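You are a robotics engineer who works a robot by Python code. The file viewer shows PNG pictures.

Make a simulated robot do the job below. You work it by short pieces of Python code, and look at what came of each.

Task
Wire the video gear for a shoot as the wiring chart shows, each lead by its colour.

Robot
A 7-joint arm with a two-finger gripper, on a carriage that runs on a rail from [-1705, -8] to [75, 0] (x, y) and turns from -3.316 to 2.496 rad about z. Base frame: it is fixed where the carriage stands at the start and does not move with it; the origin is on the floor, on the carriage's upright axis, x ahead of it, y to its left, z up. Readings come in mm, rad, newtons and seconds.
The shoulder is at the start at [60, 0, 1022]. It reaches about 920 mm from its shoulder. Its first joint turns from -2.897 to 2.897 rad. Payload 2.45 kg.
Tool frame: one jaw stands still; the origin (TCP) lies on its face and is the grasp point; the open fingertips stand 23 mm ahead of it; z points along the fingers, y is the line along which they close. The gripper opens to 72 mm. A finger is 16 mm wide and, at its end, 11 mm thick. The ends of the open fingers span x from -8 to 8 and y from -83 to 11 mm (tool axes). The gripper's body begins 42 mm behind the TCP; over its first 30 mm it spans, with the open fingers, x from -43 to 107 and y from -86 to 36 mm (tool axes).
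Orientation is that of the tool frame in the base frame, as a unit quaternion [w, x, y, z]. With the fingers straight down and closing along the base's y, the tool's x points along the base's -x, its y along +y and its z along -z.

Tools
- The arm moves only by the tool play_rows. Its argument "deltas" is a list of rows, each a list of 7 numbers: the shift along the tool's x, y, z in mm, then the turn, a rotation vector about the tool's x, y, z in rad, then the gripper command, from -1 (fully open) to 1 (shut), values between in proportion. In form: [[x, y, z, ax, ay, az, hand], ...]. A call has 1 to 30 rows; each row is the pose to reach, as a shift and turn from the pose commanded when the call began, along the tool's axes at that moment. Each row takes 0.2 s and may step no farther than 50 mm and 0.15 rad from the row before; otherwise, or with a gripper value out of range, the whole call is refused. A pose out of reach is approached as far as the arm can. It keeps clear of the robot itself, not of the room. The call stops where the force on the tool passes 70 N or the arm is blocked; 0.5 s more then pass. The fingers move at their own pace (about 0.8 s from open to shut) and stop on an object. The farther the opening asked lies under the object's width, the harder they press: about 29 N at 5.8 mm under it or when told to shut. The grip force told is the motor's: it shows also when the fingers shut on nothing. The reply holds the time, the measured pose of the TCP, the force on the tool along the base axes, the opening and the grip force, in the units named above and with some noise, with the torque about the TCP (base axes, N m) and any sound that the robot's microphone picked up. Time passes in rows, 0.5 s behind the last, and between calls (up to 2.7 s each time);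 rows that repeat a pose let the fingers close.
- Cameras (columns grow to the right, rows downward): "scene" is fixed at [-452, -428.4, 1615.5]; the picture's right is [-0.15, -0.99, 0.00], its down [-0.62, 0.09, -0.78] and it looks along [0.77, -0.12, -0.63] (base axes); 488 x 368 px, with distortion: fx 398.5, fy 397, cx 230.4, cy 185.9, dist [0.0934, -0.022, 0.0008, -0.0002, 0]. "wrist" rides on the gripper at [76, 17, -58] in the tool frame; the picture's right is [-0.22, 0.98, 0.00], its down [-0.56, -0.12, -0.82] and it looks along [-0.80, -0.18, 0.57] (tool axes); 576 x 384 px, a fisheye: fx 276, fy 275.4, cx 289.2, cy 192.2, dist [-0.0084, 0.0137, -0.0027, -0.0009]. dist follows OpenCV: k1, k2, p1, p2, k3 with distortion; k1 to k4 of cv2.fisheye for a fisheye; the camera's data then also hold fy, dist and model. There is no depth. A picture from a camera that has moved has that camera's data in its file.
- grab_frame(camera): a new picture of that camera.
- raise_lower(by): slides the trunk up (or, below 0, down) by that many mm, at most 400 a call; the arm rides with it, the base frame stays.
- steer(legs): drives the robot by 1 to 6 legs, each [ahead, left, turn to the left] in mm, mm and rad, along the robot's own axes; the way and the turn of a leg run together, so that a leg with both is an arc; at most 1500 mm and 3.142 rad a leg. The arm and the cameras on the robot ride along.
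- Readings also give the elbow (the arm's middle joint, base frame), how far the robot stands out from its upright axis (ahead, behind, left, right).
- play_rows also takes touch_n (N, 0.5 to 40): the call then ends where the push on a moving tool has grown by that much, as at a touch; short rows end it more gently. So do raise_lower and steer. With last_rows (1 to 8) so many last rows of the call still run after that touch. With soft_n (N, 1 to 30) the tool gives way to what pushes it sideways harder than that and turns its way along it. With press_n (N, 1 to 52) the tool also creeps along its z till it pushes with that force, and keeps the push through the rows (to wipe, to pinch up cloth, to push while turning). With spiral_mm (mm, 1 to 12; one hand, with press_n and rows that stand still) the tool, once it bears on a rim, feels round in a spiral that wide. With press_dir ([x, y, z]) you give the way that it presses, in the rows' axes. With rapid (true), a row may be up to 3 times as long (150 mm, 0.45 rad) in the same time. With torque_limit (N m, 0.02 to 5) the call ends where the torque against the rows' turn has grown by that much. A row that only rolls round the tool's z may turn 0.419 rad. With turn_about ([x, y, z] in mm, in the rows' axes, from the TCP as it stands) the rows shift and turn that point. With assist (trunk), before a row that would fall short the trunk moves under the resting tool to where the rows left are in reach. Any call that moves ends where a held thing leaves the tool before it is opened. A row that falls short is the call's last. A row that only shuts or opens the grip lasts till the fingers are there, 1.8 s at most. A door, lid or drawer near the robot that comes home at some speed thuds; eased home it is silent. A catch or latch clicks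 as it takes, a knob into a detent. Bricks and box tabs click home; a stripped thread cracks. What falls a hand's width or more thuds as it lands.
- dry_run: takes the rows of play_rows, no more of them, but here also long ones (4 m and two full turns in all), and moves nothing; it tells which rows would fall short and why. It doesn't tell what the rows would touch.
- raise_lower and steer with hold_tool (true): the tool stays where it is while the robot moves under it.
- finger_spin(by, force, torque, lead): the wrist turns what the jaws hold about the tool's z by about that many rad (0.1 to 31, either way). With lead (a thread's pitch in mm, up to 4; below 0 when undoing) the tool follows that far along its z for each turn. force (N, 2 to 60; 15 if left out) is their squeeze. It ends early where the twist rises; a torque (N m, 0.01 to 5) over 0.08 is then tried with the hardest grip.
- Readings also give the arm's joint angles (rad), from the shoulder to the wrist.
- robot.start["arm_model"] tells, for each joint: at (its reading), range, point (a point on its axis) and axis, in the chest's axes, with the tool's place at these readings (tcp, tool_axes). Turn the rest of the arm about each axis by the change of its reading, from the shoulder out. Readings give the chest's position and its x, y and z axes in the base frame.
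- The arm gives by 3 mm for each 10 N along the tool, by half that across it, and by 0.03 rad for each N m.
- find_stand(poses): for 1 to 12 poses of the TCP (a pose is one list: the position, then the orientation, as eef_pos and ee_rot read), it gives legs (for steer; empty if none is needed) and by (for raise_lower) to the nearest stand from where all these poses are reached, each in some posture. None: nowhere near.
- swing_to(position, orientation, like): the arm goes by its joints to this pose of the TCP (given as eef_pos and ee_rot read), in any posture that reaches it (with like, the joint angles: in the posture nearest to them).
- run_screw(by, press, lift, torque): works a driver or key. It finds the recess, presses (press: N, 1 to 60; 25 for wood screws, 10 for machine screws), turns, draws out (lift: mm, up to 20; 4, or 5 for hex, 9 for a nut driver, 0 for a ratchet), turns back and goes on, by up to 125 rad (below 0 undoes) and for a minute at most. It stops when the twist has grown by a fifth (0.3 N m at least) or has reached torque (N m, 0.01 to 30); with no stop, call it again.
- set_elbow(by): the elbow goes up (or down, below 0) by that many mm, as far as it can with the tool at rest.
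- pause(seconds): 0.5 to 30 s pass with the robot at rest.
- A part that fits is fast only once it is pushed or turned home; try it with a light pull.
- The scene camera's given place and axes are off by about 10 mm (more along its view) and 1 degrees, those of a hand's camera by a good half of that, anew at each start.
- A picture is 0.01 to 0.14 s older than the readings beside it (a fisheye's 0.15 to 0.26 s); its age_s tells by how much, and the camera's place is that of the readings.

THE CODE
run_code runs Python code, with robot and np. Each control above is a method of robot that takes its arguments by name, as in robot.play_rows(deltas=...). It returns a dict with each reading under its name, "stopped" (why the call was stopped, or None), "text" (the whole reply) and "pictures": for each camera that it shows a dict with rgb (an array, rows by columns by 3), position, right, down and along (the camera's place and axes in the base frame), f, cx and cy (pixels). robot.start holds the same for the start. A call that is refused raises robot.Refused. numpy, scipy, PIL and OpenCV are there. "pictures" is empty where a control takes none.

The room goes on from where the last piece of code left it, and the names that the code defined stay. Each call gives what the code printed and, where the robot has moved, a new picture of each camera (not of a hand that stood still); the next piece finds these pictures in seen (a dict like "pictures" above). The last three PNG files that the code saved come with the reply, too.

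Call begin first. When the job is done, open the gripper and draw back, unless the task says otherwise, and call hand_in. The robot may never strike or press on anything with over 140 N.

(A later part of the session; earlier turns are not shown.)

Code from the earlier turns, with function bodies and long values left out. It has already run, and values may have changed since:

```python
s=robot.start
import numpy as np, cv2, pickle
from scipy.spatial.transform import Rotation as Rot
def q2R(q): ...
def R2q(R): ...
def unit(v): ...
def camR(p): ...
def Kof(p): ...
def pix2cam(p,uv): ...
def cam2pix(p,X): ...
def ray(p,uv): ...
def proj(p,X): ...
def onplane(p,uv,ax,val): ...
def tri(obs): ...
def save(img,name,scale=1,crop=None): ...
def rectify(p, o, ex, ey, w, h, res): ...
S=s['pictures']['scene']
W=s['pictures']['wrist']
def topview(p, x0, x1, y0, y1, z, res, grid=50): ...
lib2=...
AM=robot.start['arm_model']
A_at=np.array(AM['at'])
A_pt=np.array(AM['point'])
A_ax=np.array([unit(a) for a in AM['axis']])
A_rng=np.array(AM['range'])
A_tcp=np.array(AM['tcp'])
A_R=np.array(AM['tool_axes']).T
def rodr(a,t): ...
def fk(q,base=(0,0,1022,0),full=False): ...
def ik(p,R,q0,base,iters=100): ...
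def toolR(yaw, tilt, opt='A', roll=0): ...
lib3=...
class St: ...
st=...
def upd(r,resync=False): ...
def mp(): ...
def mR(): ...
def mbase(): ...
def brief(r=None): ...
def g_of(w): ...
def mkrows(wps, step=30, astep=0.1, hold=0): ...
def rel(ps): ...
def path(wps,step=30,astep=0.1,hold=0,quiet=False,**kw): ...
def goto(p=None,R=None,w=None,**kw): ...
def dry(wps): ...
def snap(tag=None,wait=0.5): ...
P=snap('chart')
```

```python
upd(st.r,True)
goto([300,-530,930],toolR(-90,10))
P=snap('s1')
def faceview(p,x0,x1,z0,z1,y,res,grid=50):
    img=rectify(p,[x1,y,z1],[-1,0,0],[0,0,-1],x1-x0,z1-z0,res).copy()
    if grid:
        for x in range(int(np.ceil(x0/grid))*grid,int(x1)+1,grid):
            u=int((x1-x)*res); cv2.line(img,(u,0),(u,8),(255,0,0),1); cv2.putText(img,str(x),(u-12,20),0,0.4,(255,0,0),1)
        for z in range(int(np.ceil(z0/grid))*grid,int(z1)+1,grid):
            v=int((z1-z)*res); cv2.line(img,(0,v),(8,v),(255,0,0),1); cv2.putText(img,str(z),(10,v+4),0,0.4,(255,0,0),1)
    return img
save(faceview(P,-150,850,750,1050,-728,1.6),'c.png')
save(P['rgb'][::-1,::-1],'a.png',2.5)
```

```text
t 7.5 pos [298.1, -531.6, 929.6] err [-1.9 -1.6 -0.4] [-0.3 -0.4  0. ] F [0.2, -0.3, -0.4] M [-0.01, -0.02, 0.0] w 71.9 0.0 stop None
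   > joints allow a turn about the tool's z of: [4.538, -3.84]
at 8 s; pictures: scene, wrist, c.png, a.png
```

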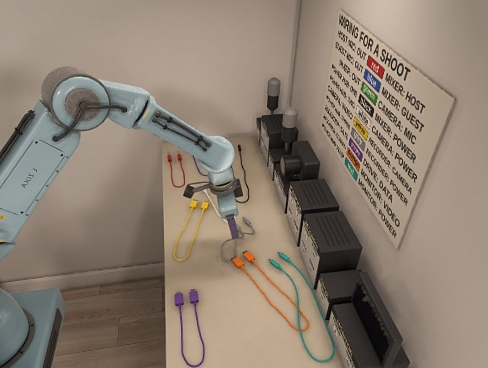

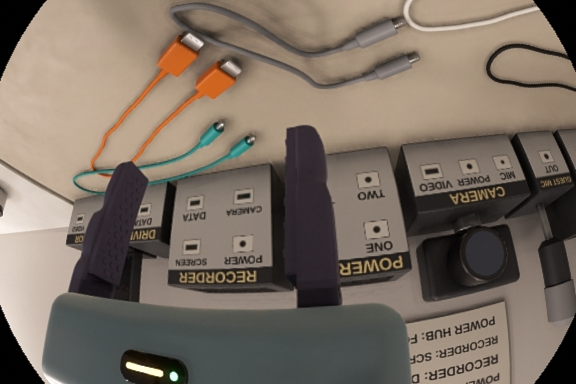

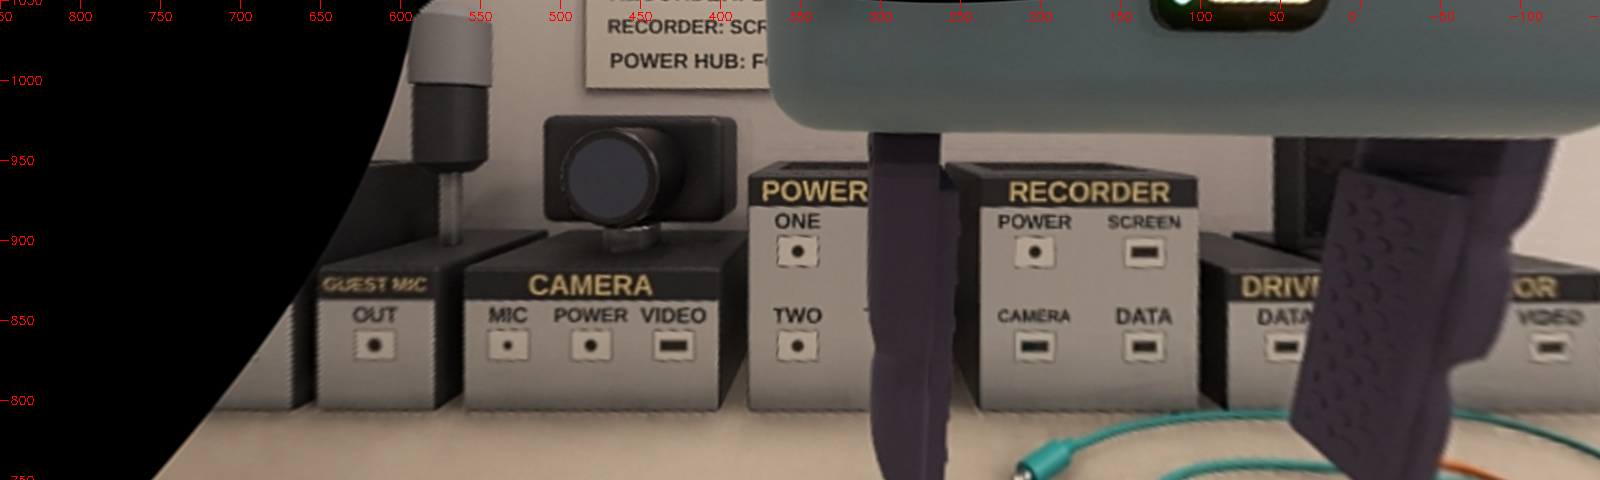

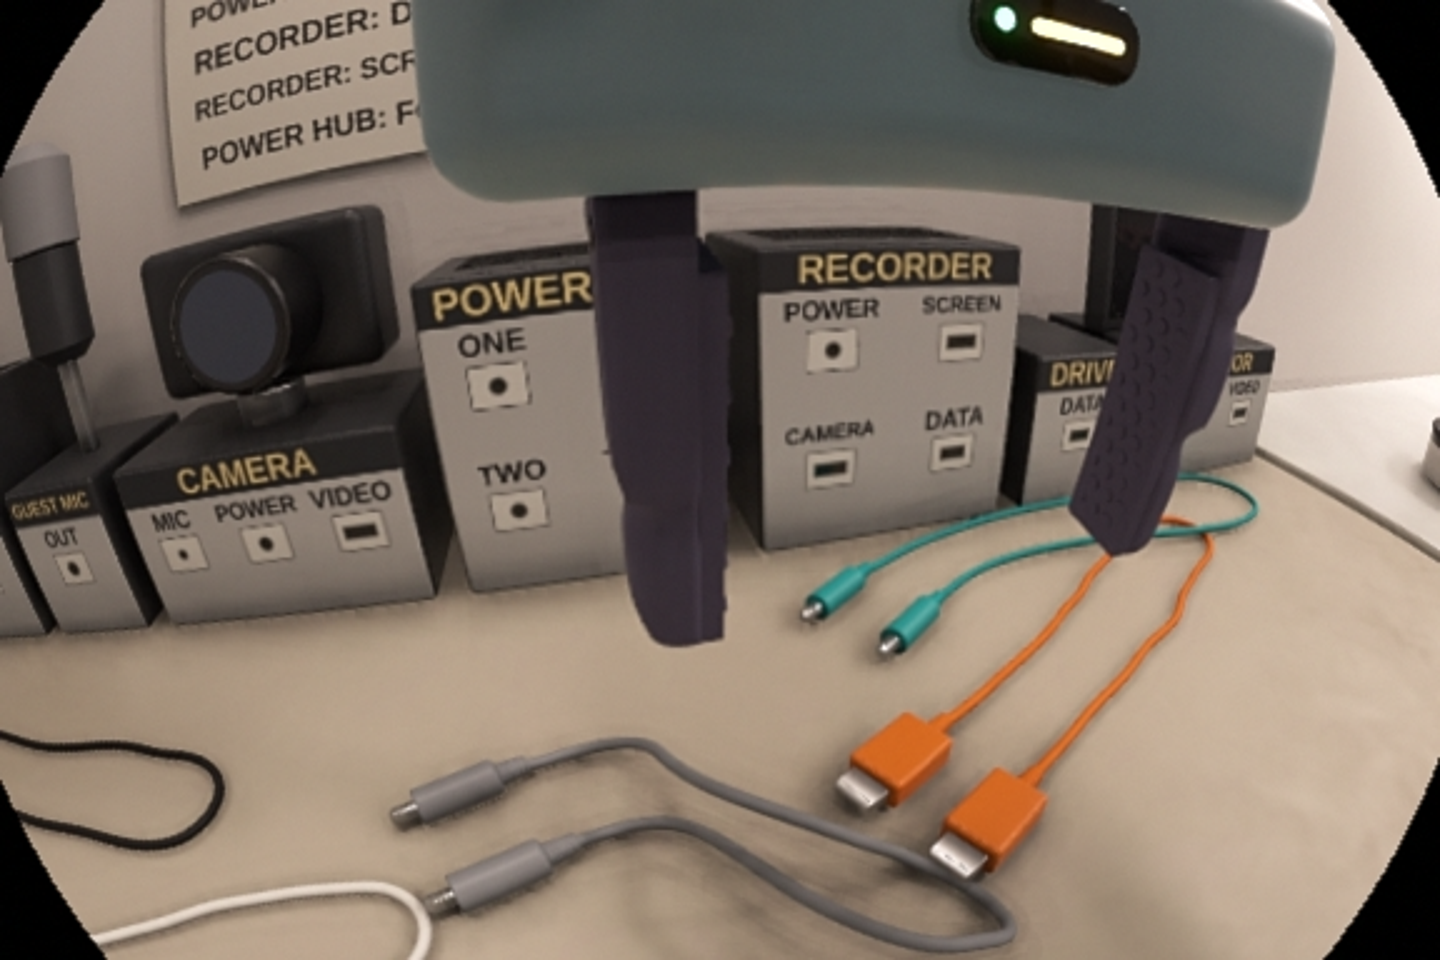

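```python
goto([300,-480,1000])
r=upd(robot.steer(legs=[[75,0,0],[0,0,-0.6]],hold_tool=True),True); print(r['text'])
dry([([520,-500,980],toolR(-70,10))])
```

```text
t 9.0 pos [299.4, -481.5, 997.1] err [-0.6 -1.5 -2.9] [-0.5 -0.3 -0.1] F [0.3, -1.0, -0.5] M [0.04, 0.0, 0.01] w 71.9 0.1 stop None
   > joints allow a turn about the tool's z of: [4.712, -3.84]
time_s: 16.3
eef_pos: [301.3, -479.1, 997.0]
ee_rot: [0.062, 0.705, 0.703, -0.064]
ft_force: [-0.4, 0.4, 0.9]
moment: [-0.01, 0.0, 0.01]
gripper_width: 71.9
gripper_force: 0.0
joint angles: [0.438, 0.412, -0.161, 1.951, -0.194, 0.717, 0.216]
elbow: [214.8, -208.1, 1378.6]
trunk travel left (down, up): [-505.0, 85.0]
robot x, y, heading: [74.6, 1.0, -0.604]
stands out: [504.0, 1704.0, 224.0, 1229.0]
chest position: [72.2, 0.9, 1021.8]
chest axes: [[0.8257, -0.5642, 0.0], [0.5642, 0.8257, 0.0], [0.0, 0.0, 1.0]]
every row is in reach
at 16 s; pictures: scene, wrist
```

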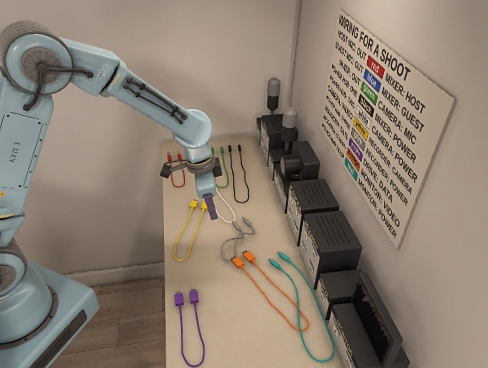

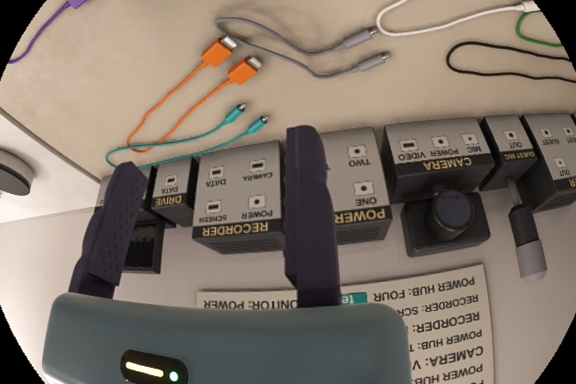

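```python
P=snap('s2')
goto([520,-520,950],toolR(-75,10)); P3=snap('s3')
goto([640,-560,920],toolR(-60,20)); P4=snap('s4')
save(faceview(P3,350,950,750,1050,-728,2.5),'b.png')
save(faceview(P4,350,950,750,1050,-728,2.5),'c.png')
save(P4['rgb'][::-1,::-1],'a.png',2.5)
```

```text
t 18.9 pos [519.6, -520.0, 951.5] err [-0.4  0.   1.5] [ 0.1 -0.2 -0.2] F [0.7, -0.2, 0.4] M [0.01, 0.01, -0.02] w 71.9 0.1 stop None
   > joints allow a turn about the tool's z of: [4.363, -3.665]
t 20.8 pos [638.9, -561.6, 921.5] err [-1.1 -1.6  1.5] [-0.1 -0.1 -0.1] F [-0.9, 0.2, -0.2] M [0.01, 0.01, -0.01] w 71.9 0.0 stop None
   > joints allow a turn about the tool's z of: [3.665, -3.316]
at 21 s; pictures: scene, wrist, b.png, c.png, a.png
```

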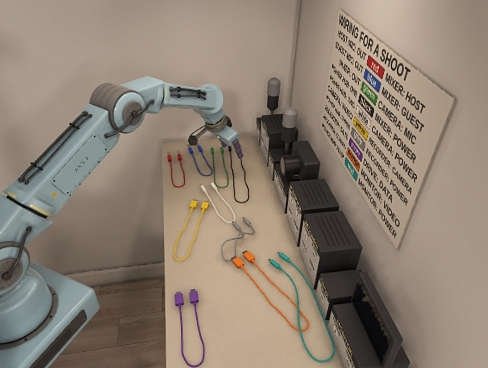

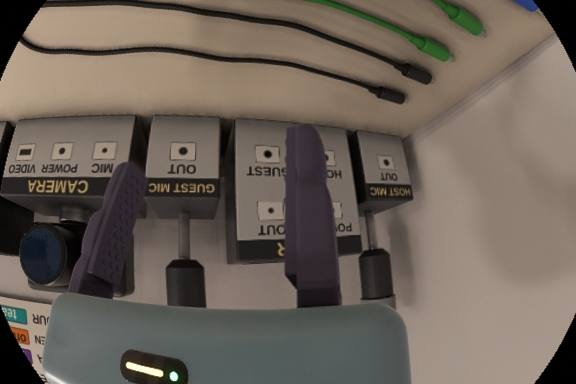

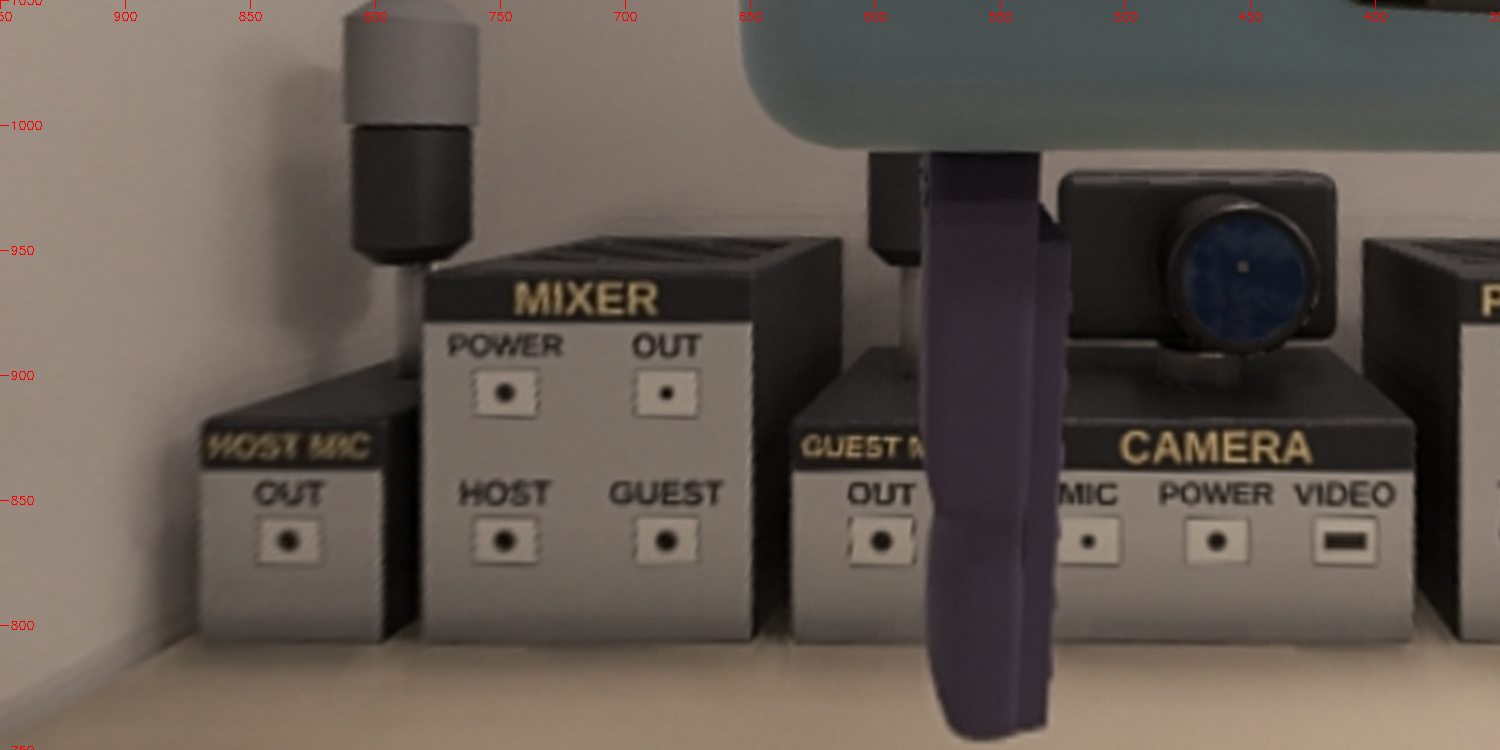

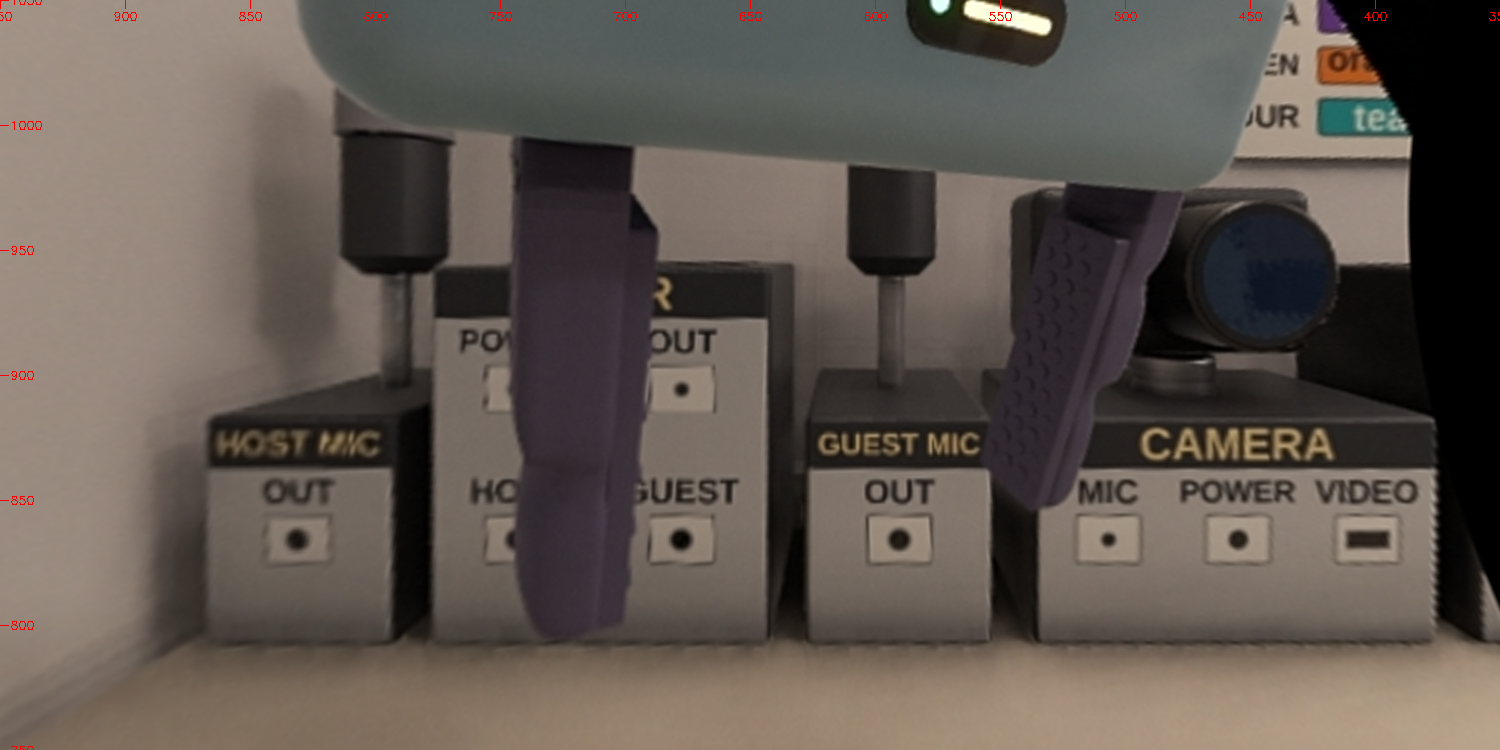

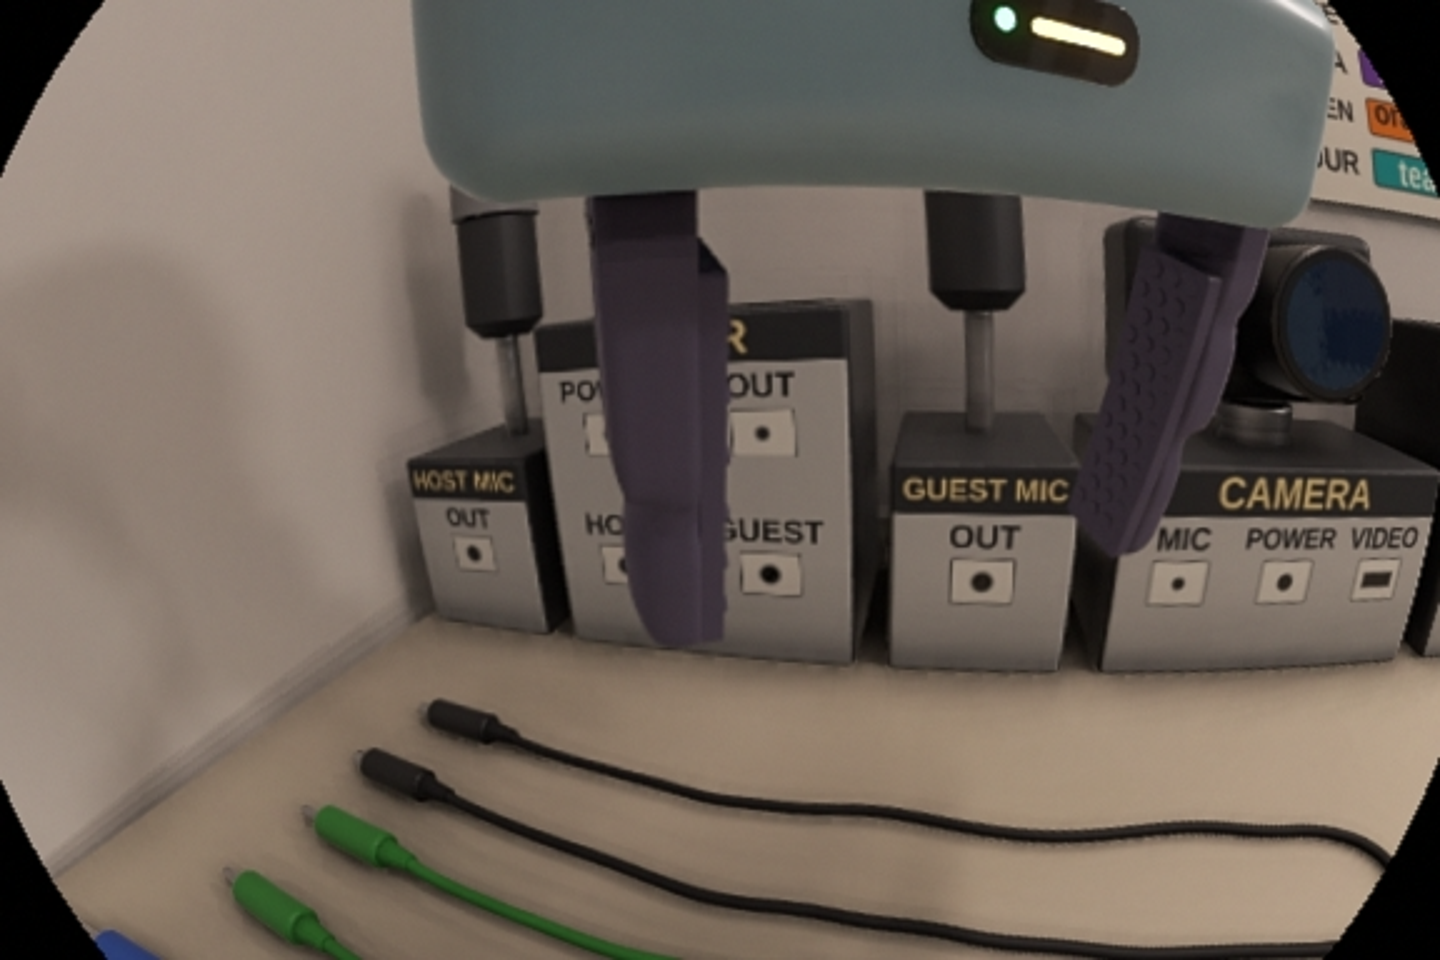

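```python
views=[([690,-540,900],-65,25,0),([600,-600,880],-90,25,0),([520,-600,900],-100,20,10),([440,-610,880],-90,25,0),([400,-560,960],-110,0,-15),([360,-620,900],-80,25,0),([260,-620,890],-90,25,15),([180,-610,900],-100,25,0),([120,-560,940],-70,10,-15),([40,-610,880],-90,25,0),([-30,-600,890],-105,20,0)]
for p,y,t,ro in views:
    R=toolR(y,t,roll=ro)
    d=robot.dry_run(deltas=rel([(np.array(p,float),R,-1)]))
    if 'every row' not in d['text']:
        print(p,d['text']); continue
    goto(p,R,quiet=True); P=snap('cal'); print(P['id'],P['tp'],P['q'],st.r['ft_force'])
save(faceview(P,-200,400,750,1050,-712,2.5),'c.png')
```

```text
5 [ 688.8 -542.3  902.6] [0.035, 1.115, -0.133, 0.888, -0.335, 0.874, 0.297] [0.0, -0.1, -0.2]
6 [ 601.1 -601.6  881.5] [0.08, 1.133, -0.298, 0.949, -0.286, 0.888, 0.604] [0.3, 0.2, -0.3]
7 [ 520.3 -601.9  902.2] [0.211, 0.939, -0.211, 1.288, -0.122, 0.656, 0.663] [-0.4, -0.7, -0.3]
8 [ 440.3 -611.2  880.1] [0.251, 0.901, -0.258, 1.477, -0.208, 0.476, 0.552] [-0.8, -0.1, 0.4]
9 [ 400.5 -562.   960.1] [0.293, 0.866, -0.279, 1.225, -0.394, 1.497, 0.372] [0.4, -0.1, 0.2]
10 [ 357.8 -619.8  901. ] [0.496, 0.785, -0.094, 1.632, -0.209, 0.349, 0.272] [-0.3, -0.6, 0.0]
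11 [ 258.9 -621.6  889. ] [0.962, 0.761, 0.251, 1.791, -0.058, 0.143, 0.194] [-0.1, -0.4, 0.3]
12 [ 180.4 -611.7  899.5] [0.7, 0.705, -0.185, 1.829, -0.099, 0.234, 0.307] [0.5, 0.4, 0.9]
13 [ 120.7 -560.1  940.2] [0.817, 0.571, -0.122, 1.899, -0.426, 0.52, -0.199] [-0.3, -0.3, 1.1]
14 [  39.4 -610.9  880.7] [1.225, 0.737, 0.131, 1.834, -0.122, 0.171, -0.143] [0.7, 0.0, 0.3]
15 [ -31.2 -602.5  891.1] [1.243, 0.735, 0.012, 1.763, -0.093, 0.34, -0.08] [-0.2, 0.4, 0.0]
at 42 s; pictures: scene, wrist, c.png
```

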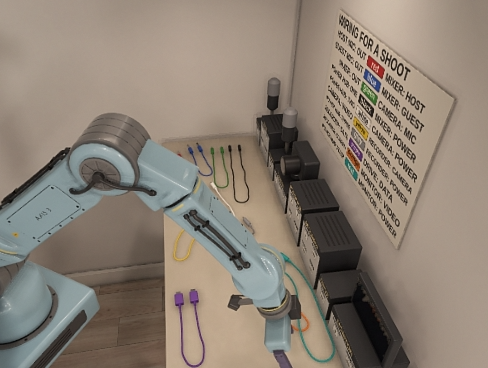

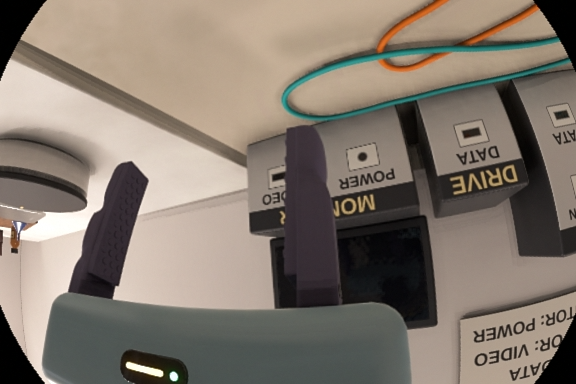

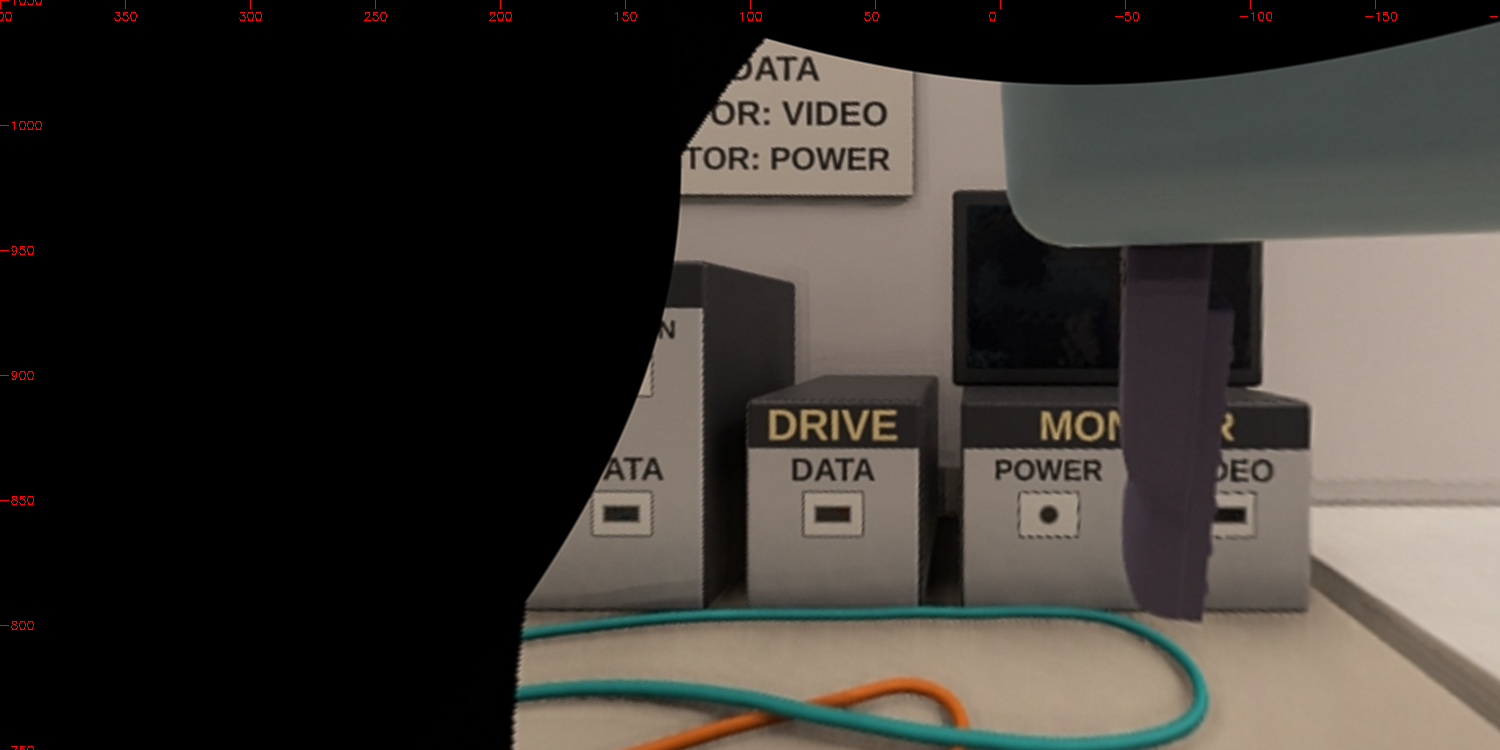

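```python
SK={'HOST_OUT':(820,842,'J'),'MIX_POWER':(738,900,'D'),'MIX_HOST':(738,842,'J'),'MIX_OUT':(676,900,'j'),'MIX_GUEST':(676,842,'J'),'GUEST_OUT':(593,842,'J'),
'CAM_MIC':(516,842,'j'),'CAM_POWER':(467,842,'D'),'CAM_VIDEO':(418,842,'H'),'HUB_ONE':(347,900,'D'),'HUB_TWO':(347,842,'D'),'HUB_FOUR':(287,900,'D'),'HUB_THREE':(287,842,'D'),
'REC_POWER':(208,900,'D'),'REC_CAMERA':(208,842,'H'),'REC_SCREEN':(146,900,'H'),'REC_DATA':(146,842,'U'),'DRIVE':(65,842,'U'),'MON_POWER':(-18,842,'D'),'MON_VIDEO':(-88,842,'H')}
SP={k:np.array([v[0],-712.,v[1]]) for k,v in SK.items()}
def templ(t,res):
    W,H=int(28*res),int(22*res); u,v=np.meshgrid((np.arange(W)+.5)/res-14,(np.arange(H)+.5)/res-11)
    im=np.full((H,W),0.8,np.float32); im[(abs(u)<12.3)&(abs(v)<9.3)]=0.5; im[(abs(u)<11.7)&(abs(v)<8.7)]=1
    if t in 'HU': im[(abs(u)<7.5)&(abs(v)<3)]=0.15
    else: im[np.hypot(u,v)<{'J':4,'D':3.6,'j':2.6}[t]]=0.15
    return cv2.GaussianBlur(im,(0,0),res*0.6)
def detect(P,name,X=None,rad=12,res=5):
    X=SP[name] if X is None else X; t=SK[name][2]
    uv=proj(P,X)[0]
    if not(10<uv[0]<566 and 8<uv[1]<376): return None
    w,h=28+2*rad,22+2*rad
    im=rectify(P,[X[0]+w/2,X[1],X[2]+h/2],[-1,0,0],[0,0,-1],w,h,res); g=im.astype(np.float32).mean(2)
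    m=cv2.matchTemplate(g,templ(t,res),cv2.TM_CCOEFF_NORMED); _,mx,_,loc=cv2.minMaxLoc(m)
    cu,cv_=loc[0]+14*res,loc[1]+11*res
    a,b=(10,6) if t in 'HU' else (6.5,6.5)
    sub=g[int(cv_-b*res):int(cv_+b*res),int(cu-a*res):int(cu+a*res)]
    border=np.r_[sub[0],sub[-1],sub[:,0],sub[:,-1]]; bg=np.median(border); lo=np.percentile(sub,3)
    wgt=np.clip((bg-sub)/(bg-lo+1e-6),0,1); wgt=np.clip((wgt-0.3)/0.4,0,1)
    if wgt.sum()<1: return None
    yy,xx=np.mgrid[:sub.shape[0],:sub.shape[1]]
    du=(wgt*(xx+.5)).sum()/wgt.sum()+int(cu-a*res); dv=(wgt*(yy+.5)).sum()/wgt.sum()+int(cv_-b*res)
    Xd=np.array([X[0]+w/2-du/res,X[1],X[2]+h/2-dv/res])
    clean=border.min()>lo+0.55*(bg-lo)
    return dict(uv=proj(P,Xd)[0],X=Xd,score=mx,clean=clean,im=im,pt=(du,dv),area=wgt.sum()/res**2)
obs=[];tiles=[]
for P in st.pics[1:]:
    for k in SK:
        d=detect(P,k)
        if d and d['score']>0.72 and d['clean'] and np.linalg.norm(SP[k]-P['position'])<420:
            obs.append((P['id'],k,d['uv']))
            im=d['im'].copy(); cv2.circle(im,(int(d['pt'][0]),int(d['pt'][1])),3,(255,0,0),-1); cv2.putText(im,f"{P['id']} {k}",(2,20),0,0.8,(0,255,0),2)
            tiles.append(cv2.resize(im,(104,92),interpolation=cv2.INTER_AREA))
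print(len(obs))
def mosaic(tiles,n):
    tiles=list(tiles)
    while len(tiles)%n: tiles.append(tiles[0]*0)
    return np.vstack([np.hstack(tiles[i:i+n]) for i in range(0,len(tiles),n)])
save(mosaic(tiles,15),'a.png')
save(faceview(st.pics[11],50,500,750,1000,-712,3),'c.png')
```

```text
130
at 42 s; pictures: a.png, c.png
```

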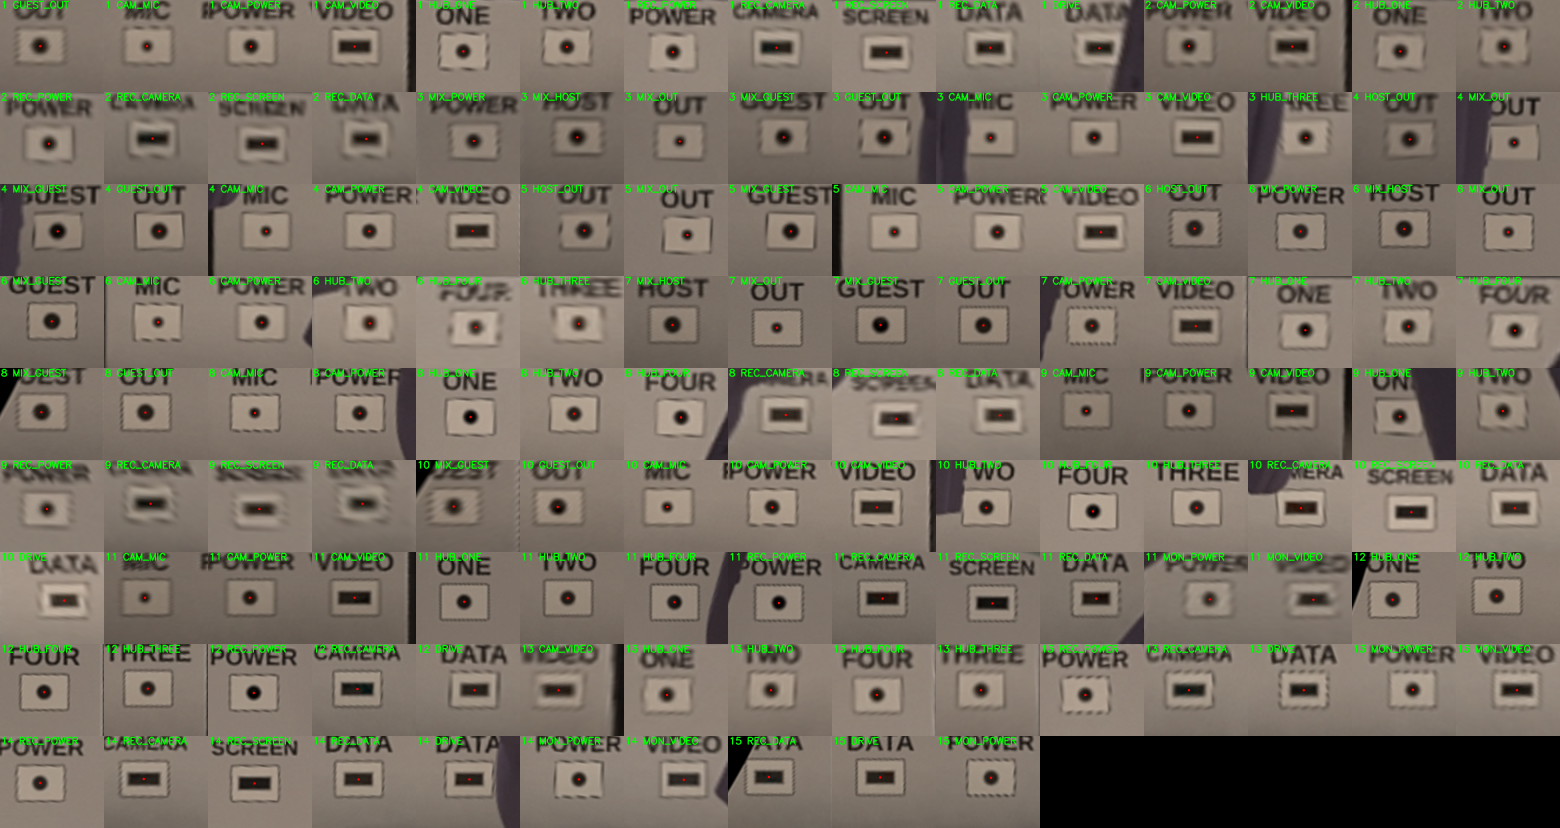

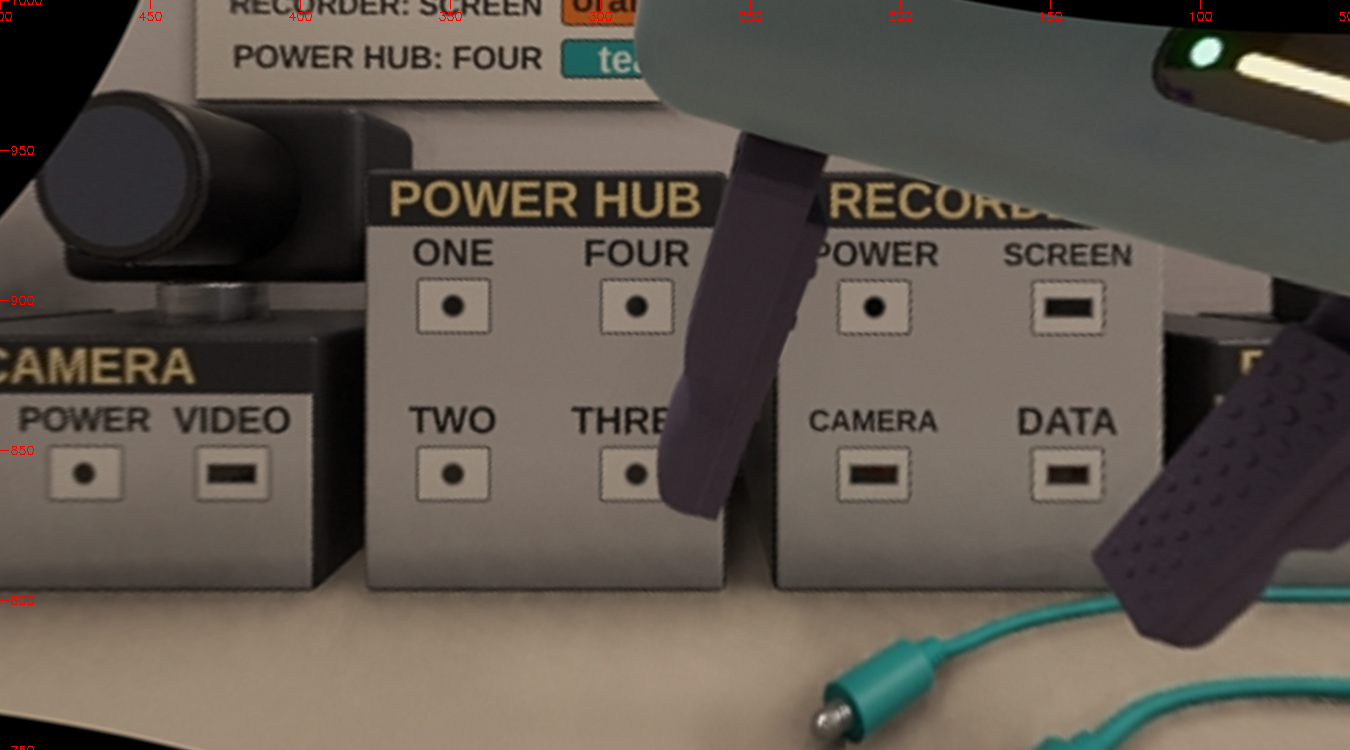

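```python
from scipy.optimize import least_squares
for P in st.pics:
    print(P['id'],P['tR'].T@(P['position']-P['tp']),np.degrees(Rot.from_matrix(P['tR'].T@camR(P)).as_rotvec()))
C0t=np.mean([P['tR'].T@(P['position']-P['tp']) for P in st.pics],0)
C0R=Rot.from_matrix([P['tR'].T@camR(P) for P in st.pics]).mean().as_matrix()
def toolpose(P):
    R=camR(P)@C0R.T; return (P['position']-R@C0t+P['tp'])/2,R
def BA(obs,sp=0.5,sr=0.002,spx=0.25,intr=False):
    ids=sorted({o[0] for o in obs}); names=sorted({o[1] for o in obs})
    TP={i:toolpose(st.pics[i]) for i in ids}
    def unpack(x): return x[:6],x[6:9],x[9:9+3*len(names)].reshape(-1,3),x[9+3*len(names):].reshape(-1,6)
    byid={i:([names.index(o[1]) for o in obs if o[0]==i],np.array([o[2] for o in obs if o[0]==i])) for i in ids}
    def res(x):
        he,it,X,dp=unpack(x); out=[]
        Rc=C0R@Rot.from_rotvec(he[3:]).as_matrix(); tc=C0t+he[:3]
        for j,i in enumerate(ids):
            p,R=TP[i]; p=p+dp[j,:3]; R=Rot.from_rotvec(dp[j,3:]).as_matrix()@R
            P=dict(st.pics[i]); P['f']+=it[0];P['fy']+=it[0];P['cx']+=it[1];P['cy']+=it[2]
            out.append(((cam2pix(P,(X[byid[i][0]]-(p+R@tc))@(R@Rc))-byid[i][1])/spx).ravel())
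        return np.r_[np.concatenate(out),(dp[:,:3]/sp).ravel(),(dp[:,3:]/sr).ravel(),he[:3]/5,he[3:]/0.01,it/(2 if intr else 0.01)]
    x0=np.r_[np.zeros(9),np.array([SP[n] for n in names]).ravel(),np.zeros(6*len(ids))]
    sol=least_squares(res,x0,loss='soft_l1',x_scale='jac')
    he,it,X,dp=unpack(sol.x); cov=np.linalg.inv(sol.jac.T@sol.jac); sd=np.sqrt(np.diag(cov))
    print('rms px',np.sqrt(np.mean(sol.fun[:2*len(obs)]**2))*spx,'he',he[:3],np.degrees(he[3:]),'sd',sd[:3],np.degrees(sd[3:6]),'intr',it)
    print('pose sd',dp[:,:3].std(0),np.degrees(dp[:,3:].std(0)))
    return he,dict(zip(names,X)),dict(zip(ids,dp)),sd
he,X,dp,sd=BA(obs)
for k in SK: print(k,X[k])
for i in dp: print(i,dp[i][:3],np.degrees(dp[i][3:]))
_=BA(obs,intr=True)
```

```text
0 [ 74.75  18.52 -58.7 ] [-39.   -48.89  93.7 ]
1 [ 78.02  18.51 -56.34] [-39.06 -48.81  93.64]
2 [ 75.52  16.73 -58.18] [-39.18 -48.68  93.75]
3 [ 76.08  15.92 -58.33] [-39.11 -48.69  93.68]
4 [ 76.77  17.83 -58.69] [-39.2  -48.54  93.64]
5 [ 78.15  17.01 -58.3 ] [-39.17 -48.82  93.7 ]
6 [ 76.02  16.58 -58.09] [-39.12 -48.82  93.66]
7 [ 76.74  16.31 -56.52] [-39.04 -48.78  93.73]
8 [ 75.76  17.37 -60.18] [-38.95 -48.62  93.75]
9 [ 76.15  15.86 -58.39] [-39.24 -48.68  93.57]
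10 [ 76.    18.91 -57.68] [-39.03 -48.85  93.66]
11 [ 75.64  17.14 -58.36] [-39.21 -48.63  93.66]
12 [ 76.36  16.76 -59.32] [-39.24 -48.8   93.68]
13 [ 76.    16.88 -57.2 ] [-39.06 -48.72  93.64]
14 [ 75.48  18.14 -59.27] [-38.97 -48.54  93.63]
15 [ 78.83  18.37 -58.68] [-39.21 -48.86  93.69]
rms px 0.030469523181570427 he [-3.03  0.26  5.71] [-0.17 -0.02 -0.17] sd [0.68 0.7  1.03] [0.11 0.07 0.06] intr [-0. -0. -0.]
pose sd [0.33 0.24 0.38] [0.03 0.02 0.03]
HOST_OUT [ 812.99 -710.06  840.33]
MIX_POWER [ 733.63 -710.84  895.11]
MIX_HOST [ 733.57 -710.93  840.12]
MIX_OUT [ 673.55 -710.85  895.09]
MIX_GUEST [ 673.62 -711.22  840.07]
GUEST_OUT [ 593.75 -711.76  839.97]
CAM_MIC [ 516.7  -712.15  839.93]
CAM_POWER [ 468.72 -712.52  839.89]
CAM_VIDEO [ 420.71 -712.78  839.85]
HUB_ONE [ 348.73 -712.73  894.92]
HUB_TWO [ 348.68 -713.03  839.89]
HUB_FOUR [ 288.71 -713.03  894.93]
HUB_THREE [ 288.67 -713.31  839.89]
REC_POWER [ 210.76 -713.45  894.89]
REC_CAMERA [ 210.74 -713.65  839.88]
REC_SCREEN [ 146.79 -713.71  894.9 ]
REC_DATA [ 146.75 -713.9   839.88]
DRIVE [  63.82 -714.3   839.89]
MON_POWER [ -21.12 -714.78  839.92]
MON_VIDEO [ -90.91 -714.98  839.92]
1 [ 0.04  0.01 -0.01] [-0.   -0.    0.04]
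2 [-0.02 -0.35  0.09] [-0.07 -0.02 -0.  ]
3 [ 0.28 -0.1  -0.14] [ 0.01 -0.01  0.03]
4 [-0.09  0.03 -0.14] [ 0.02  0.01 -0.07]
5 [ 0.38  0.43 -0.19] [0.05 0.03 0.01]
6 [-1.05  0.01 -0.25] [ 0.03  0.03 -0.04]
7 [-0.34 -0.09  0.29] [-0.03  0.01 -0.01]
8 [-0.15 -0.4   0.16] [-0.04  0.03  0.03]
9 [0.15 0.13 0.36] [-0.03 -0.02 -0.  ]
10 [0.39 0.03 0.11] [0.   0.01 0.01]
11 [0.15 0.54 0.28] [-0.02 -0.01  0.02]
12 [ 0.03 -0.19 -0.05] [0.   0.03 0.03]
13 [-0.15 -0.12  0.33] [-0.05 -0.03 -0.06]
14 [-0.06  0.05 -0.25] [ 0.03 -0.06 -0.03]
15 [-0.02  0.13 -1.26] [0.06 0.03 0.01]
rms px 0.028558520675693005 he [-3.07  0.23  6.05] [-0.13  0.02 -0.16] sd [0.73 0.72 1.06] [0.12 0.2  0.06] intr [-0.14  0.16 -0.49]
pose sd [0.33 0.23 0.36] [0.03 0.02 0.03]
at 42 s; pictures: none, as the robot has not moved
```

```python
CT=C0t+he[:3]; CR=C0R@Rot.from_rotvec(he[3:]).as_matrix()
SP={k:X[k].copy() for k in SK}
def setcam(P,p,R):
    P['tp2']=np.array(p);P['tR2']=R; Rc=R@CR; P['position']=p+R@CT; P['right'],P['down'],P['along']=Rc[:,0],Rc[:,1],Rc[:,2]; return P
raw=[dict(P) for P in st.pics]
def snap(tag=None,wait=0.5,n=3):
    r=upd(robot.pause(seconds=wait)); ps=[np.array(r['eef_pos'])]; Rs=[q2R(r['ee_rot'])]; ims=[]
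    for i in range(n):
        g=robot.grab_frame(camera='wrist'); P=dict(g['pictures']['wrist']); R=camR(P)@C0R.T
        ps.append(P['position']-R@C0t); Rs.append(R); ims.append(P['rgb'].astype(np.float32))
    P['rgb']=np.clip(np.mean(ims,0)+.5,0,255).astype(np.uint8)
    P['tp']=np.mean(ps,0);P['tR']=Rot.from_matrix(Rs).mean().as_matrix(); P['cp']=st.p.copy(); P['cR']=st.R.copy(); P['tag']=tag; P['q']=r['joint angles']; P['w']=r['gripper_width']
    setcam(P,P['tp'],P['tR']); P['id']=len(st.pics); st.pics.append(P); return P
for P in st.pics:
    p,R=toolpose(P)
    if P['id'] in dp: p=p+dp[P['id']][:3]; R=Rot.from_rotvec(dp[P['id']][3:]).as_matrix()@R
    setcam(P,p,R)
print(CT, CR)
g=robot.grab_frame(camera='wrist'); print(g.keys(), g['text'])
tgt=np.array([-60,-540,1230.]); d=unit(tgt+[0,0,60]-S['position'])
y=d; z=unit(np.array([0,0,-1.])-d*(-d[2])); R1=np.stack([np.cross(y,z),y,z],1); print(R1)
dry([([-30,-520,1050],toolR(-90,10)),(tgt,R1)])
```

```text
[ 73.36  17.56 -52.56] [[-0.22 -0.56 -0.8 ]
 [ 0.98 -0.12 -0.18]
 [ 0.   -0.82  0.57]]
dict_keys(['stopped', 'text', 'taken', 'pictures']) taken
[[ 0.27  0.75 -0.6 ]
 [ 0.96 -0.21  0.17]
 [ 0.   -0.62 -0.78]]
every row is in reach
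at 42 s; pictures: scene, wrist
```

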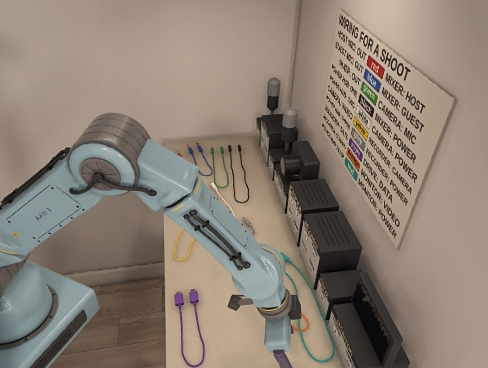

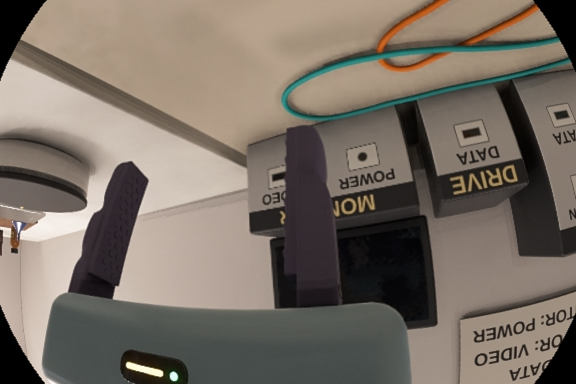

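```python
path([([-30,-520,1050],toolR(-90,10),-1),(tgt,R1,-1)])
Sx=robot.grab_frame(camera='scene')['pictures']['scene']
def toolview(Sx,p,R,a,b,n,a0,a1,b0,b1,res=4):
    img=rectify(Sx,p+R[:,a]*a0+R[:,b]*b0+n,R[:,a],R[:,b],a1-a0,b1-b0,res).copy()
    for x in range(a0,a1+1,20):
        u=int((x-a0)*res); cv2.line(img,(u,0),(u,8),(255,0,0),1); cv2.putText(img,str(x),(u-12,20),0,0.4,(255,0,0),1)
    for z in range(b0,b1+1,20):
        v=int((z-b0)*res); cv2.line(img,(0,v),(8,v),(255,0,0),1); cv2.putText(img,str(z),(10,v+4),0,0.4,(255,0,0),1)
    return img
save(toolview(Sx,mp(),mR(),0,2,0,-120,140,-240,60),'a.png')
```

```text
t 45.3 pos [-59.9, -542.5, 1230.5] err [ 0.1 -2.5  0.5] [-0.1 -0.2  0.2] F [-0.3, 0.3, 0.2] M [0.02, 0.0, 0.01] w 71.9 0.1 stop None
   > joints allow a turn about the tool's z of: [5.236, -2.443]
at 45 s; pictures: scene, wrist, a.png
```

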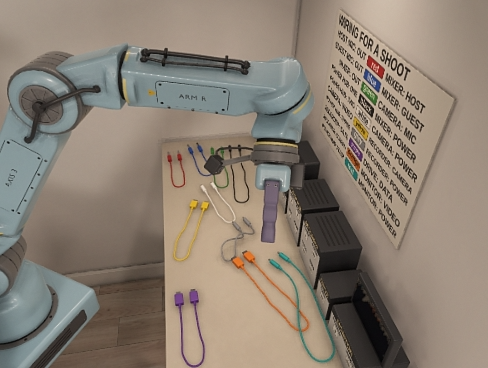

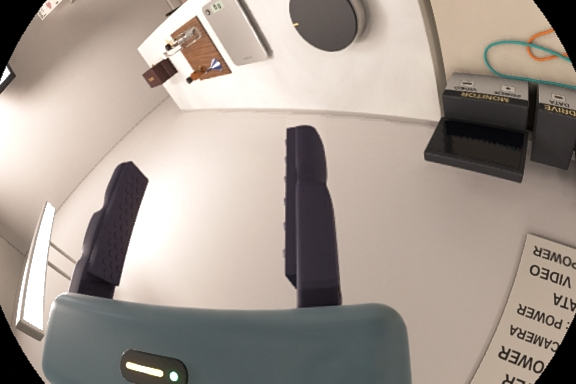

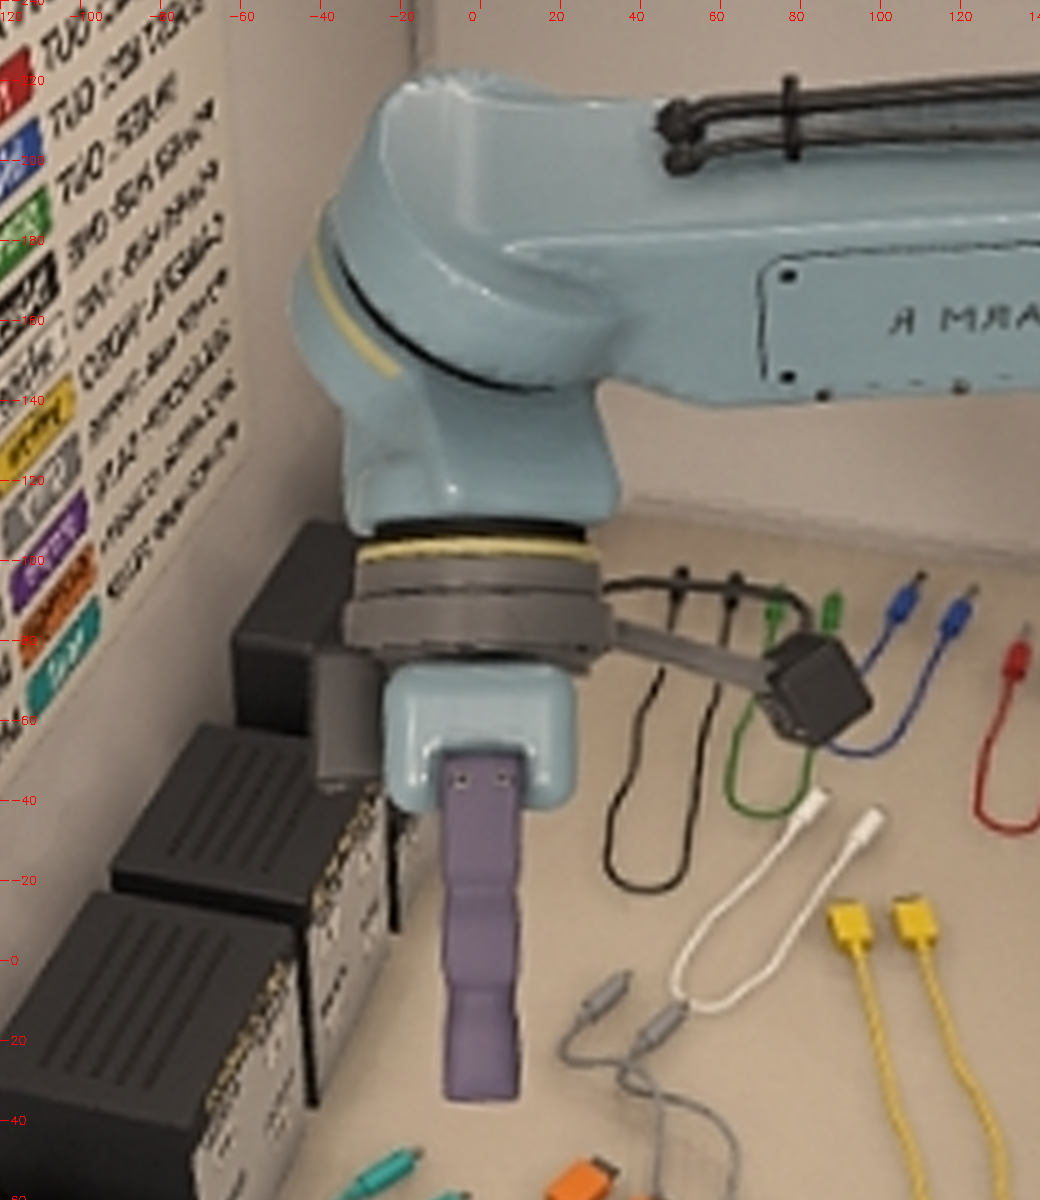

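```python
print(st.r['joint angles'])
RB=toolR(-30,50,'B')
path([([100,-480,1120],toolR(-90,0),-1)])
print(st.r['joint angles'])
dry([([150,-480,1080],toolR(0,0)),([200,-480,1050],toolR(90,0)),([200,-480,1000],toolR(-60,20,'B')),([200,-500,950],toolR(-60,50,'B'))])
dry([([150,-480,1080],toolR(-160,0)),([200,-480,1000],toolR(-60,0,'B')),([200,-500,950],toolR(-60,50,'B'))])
```

```text
[0.99, 0.473, -0.195, 1.203, -1.175, 1.869, -0.478]
t 47.3 pos [99.5, -480.6, 1120.7] err [-0.5 -0.6  0.7] [-0.2  0.  -0.2] F [0.5, 0.2, 0.2] M [-0.02, 0.0, 0.01] w 71.9 0.0 stop None
   > joints allow a turn about the tool's z of: [5.411, -2.793]
[1.107, 0.251, 0.106, 1.761, -0.403, 1.328, -0.391]
every row is in reach
every row is in reach
at 47 s; pictures: scene, wrist
```

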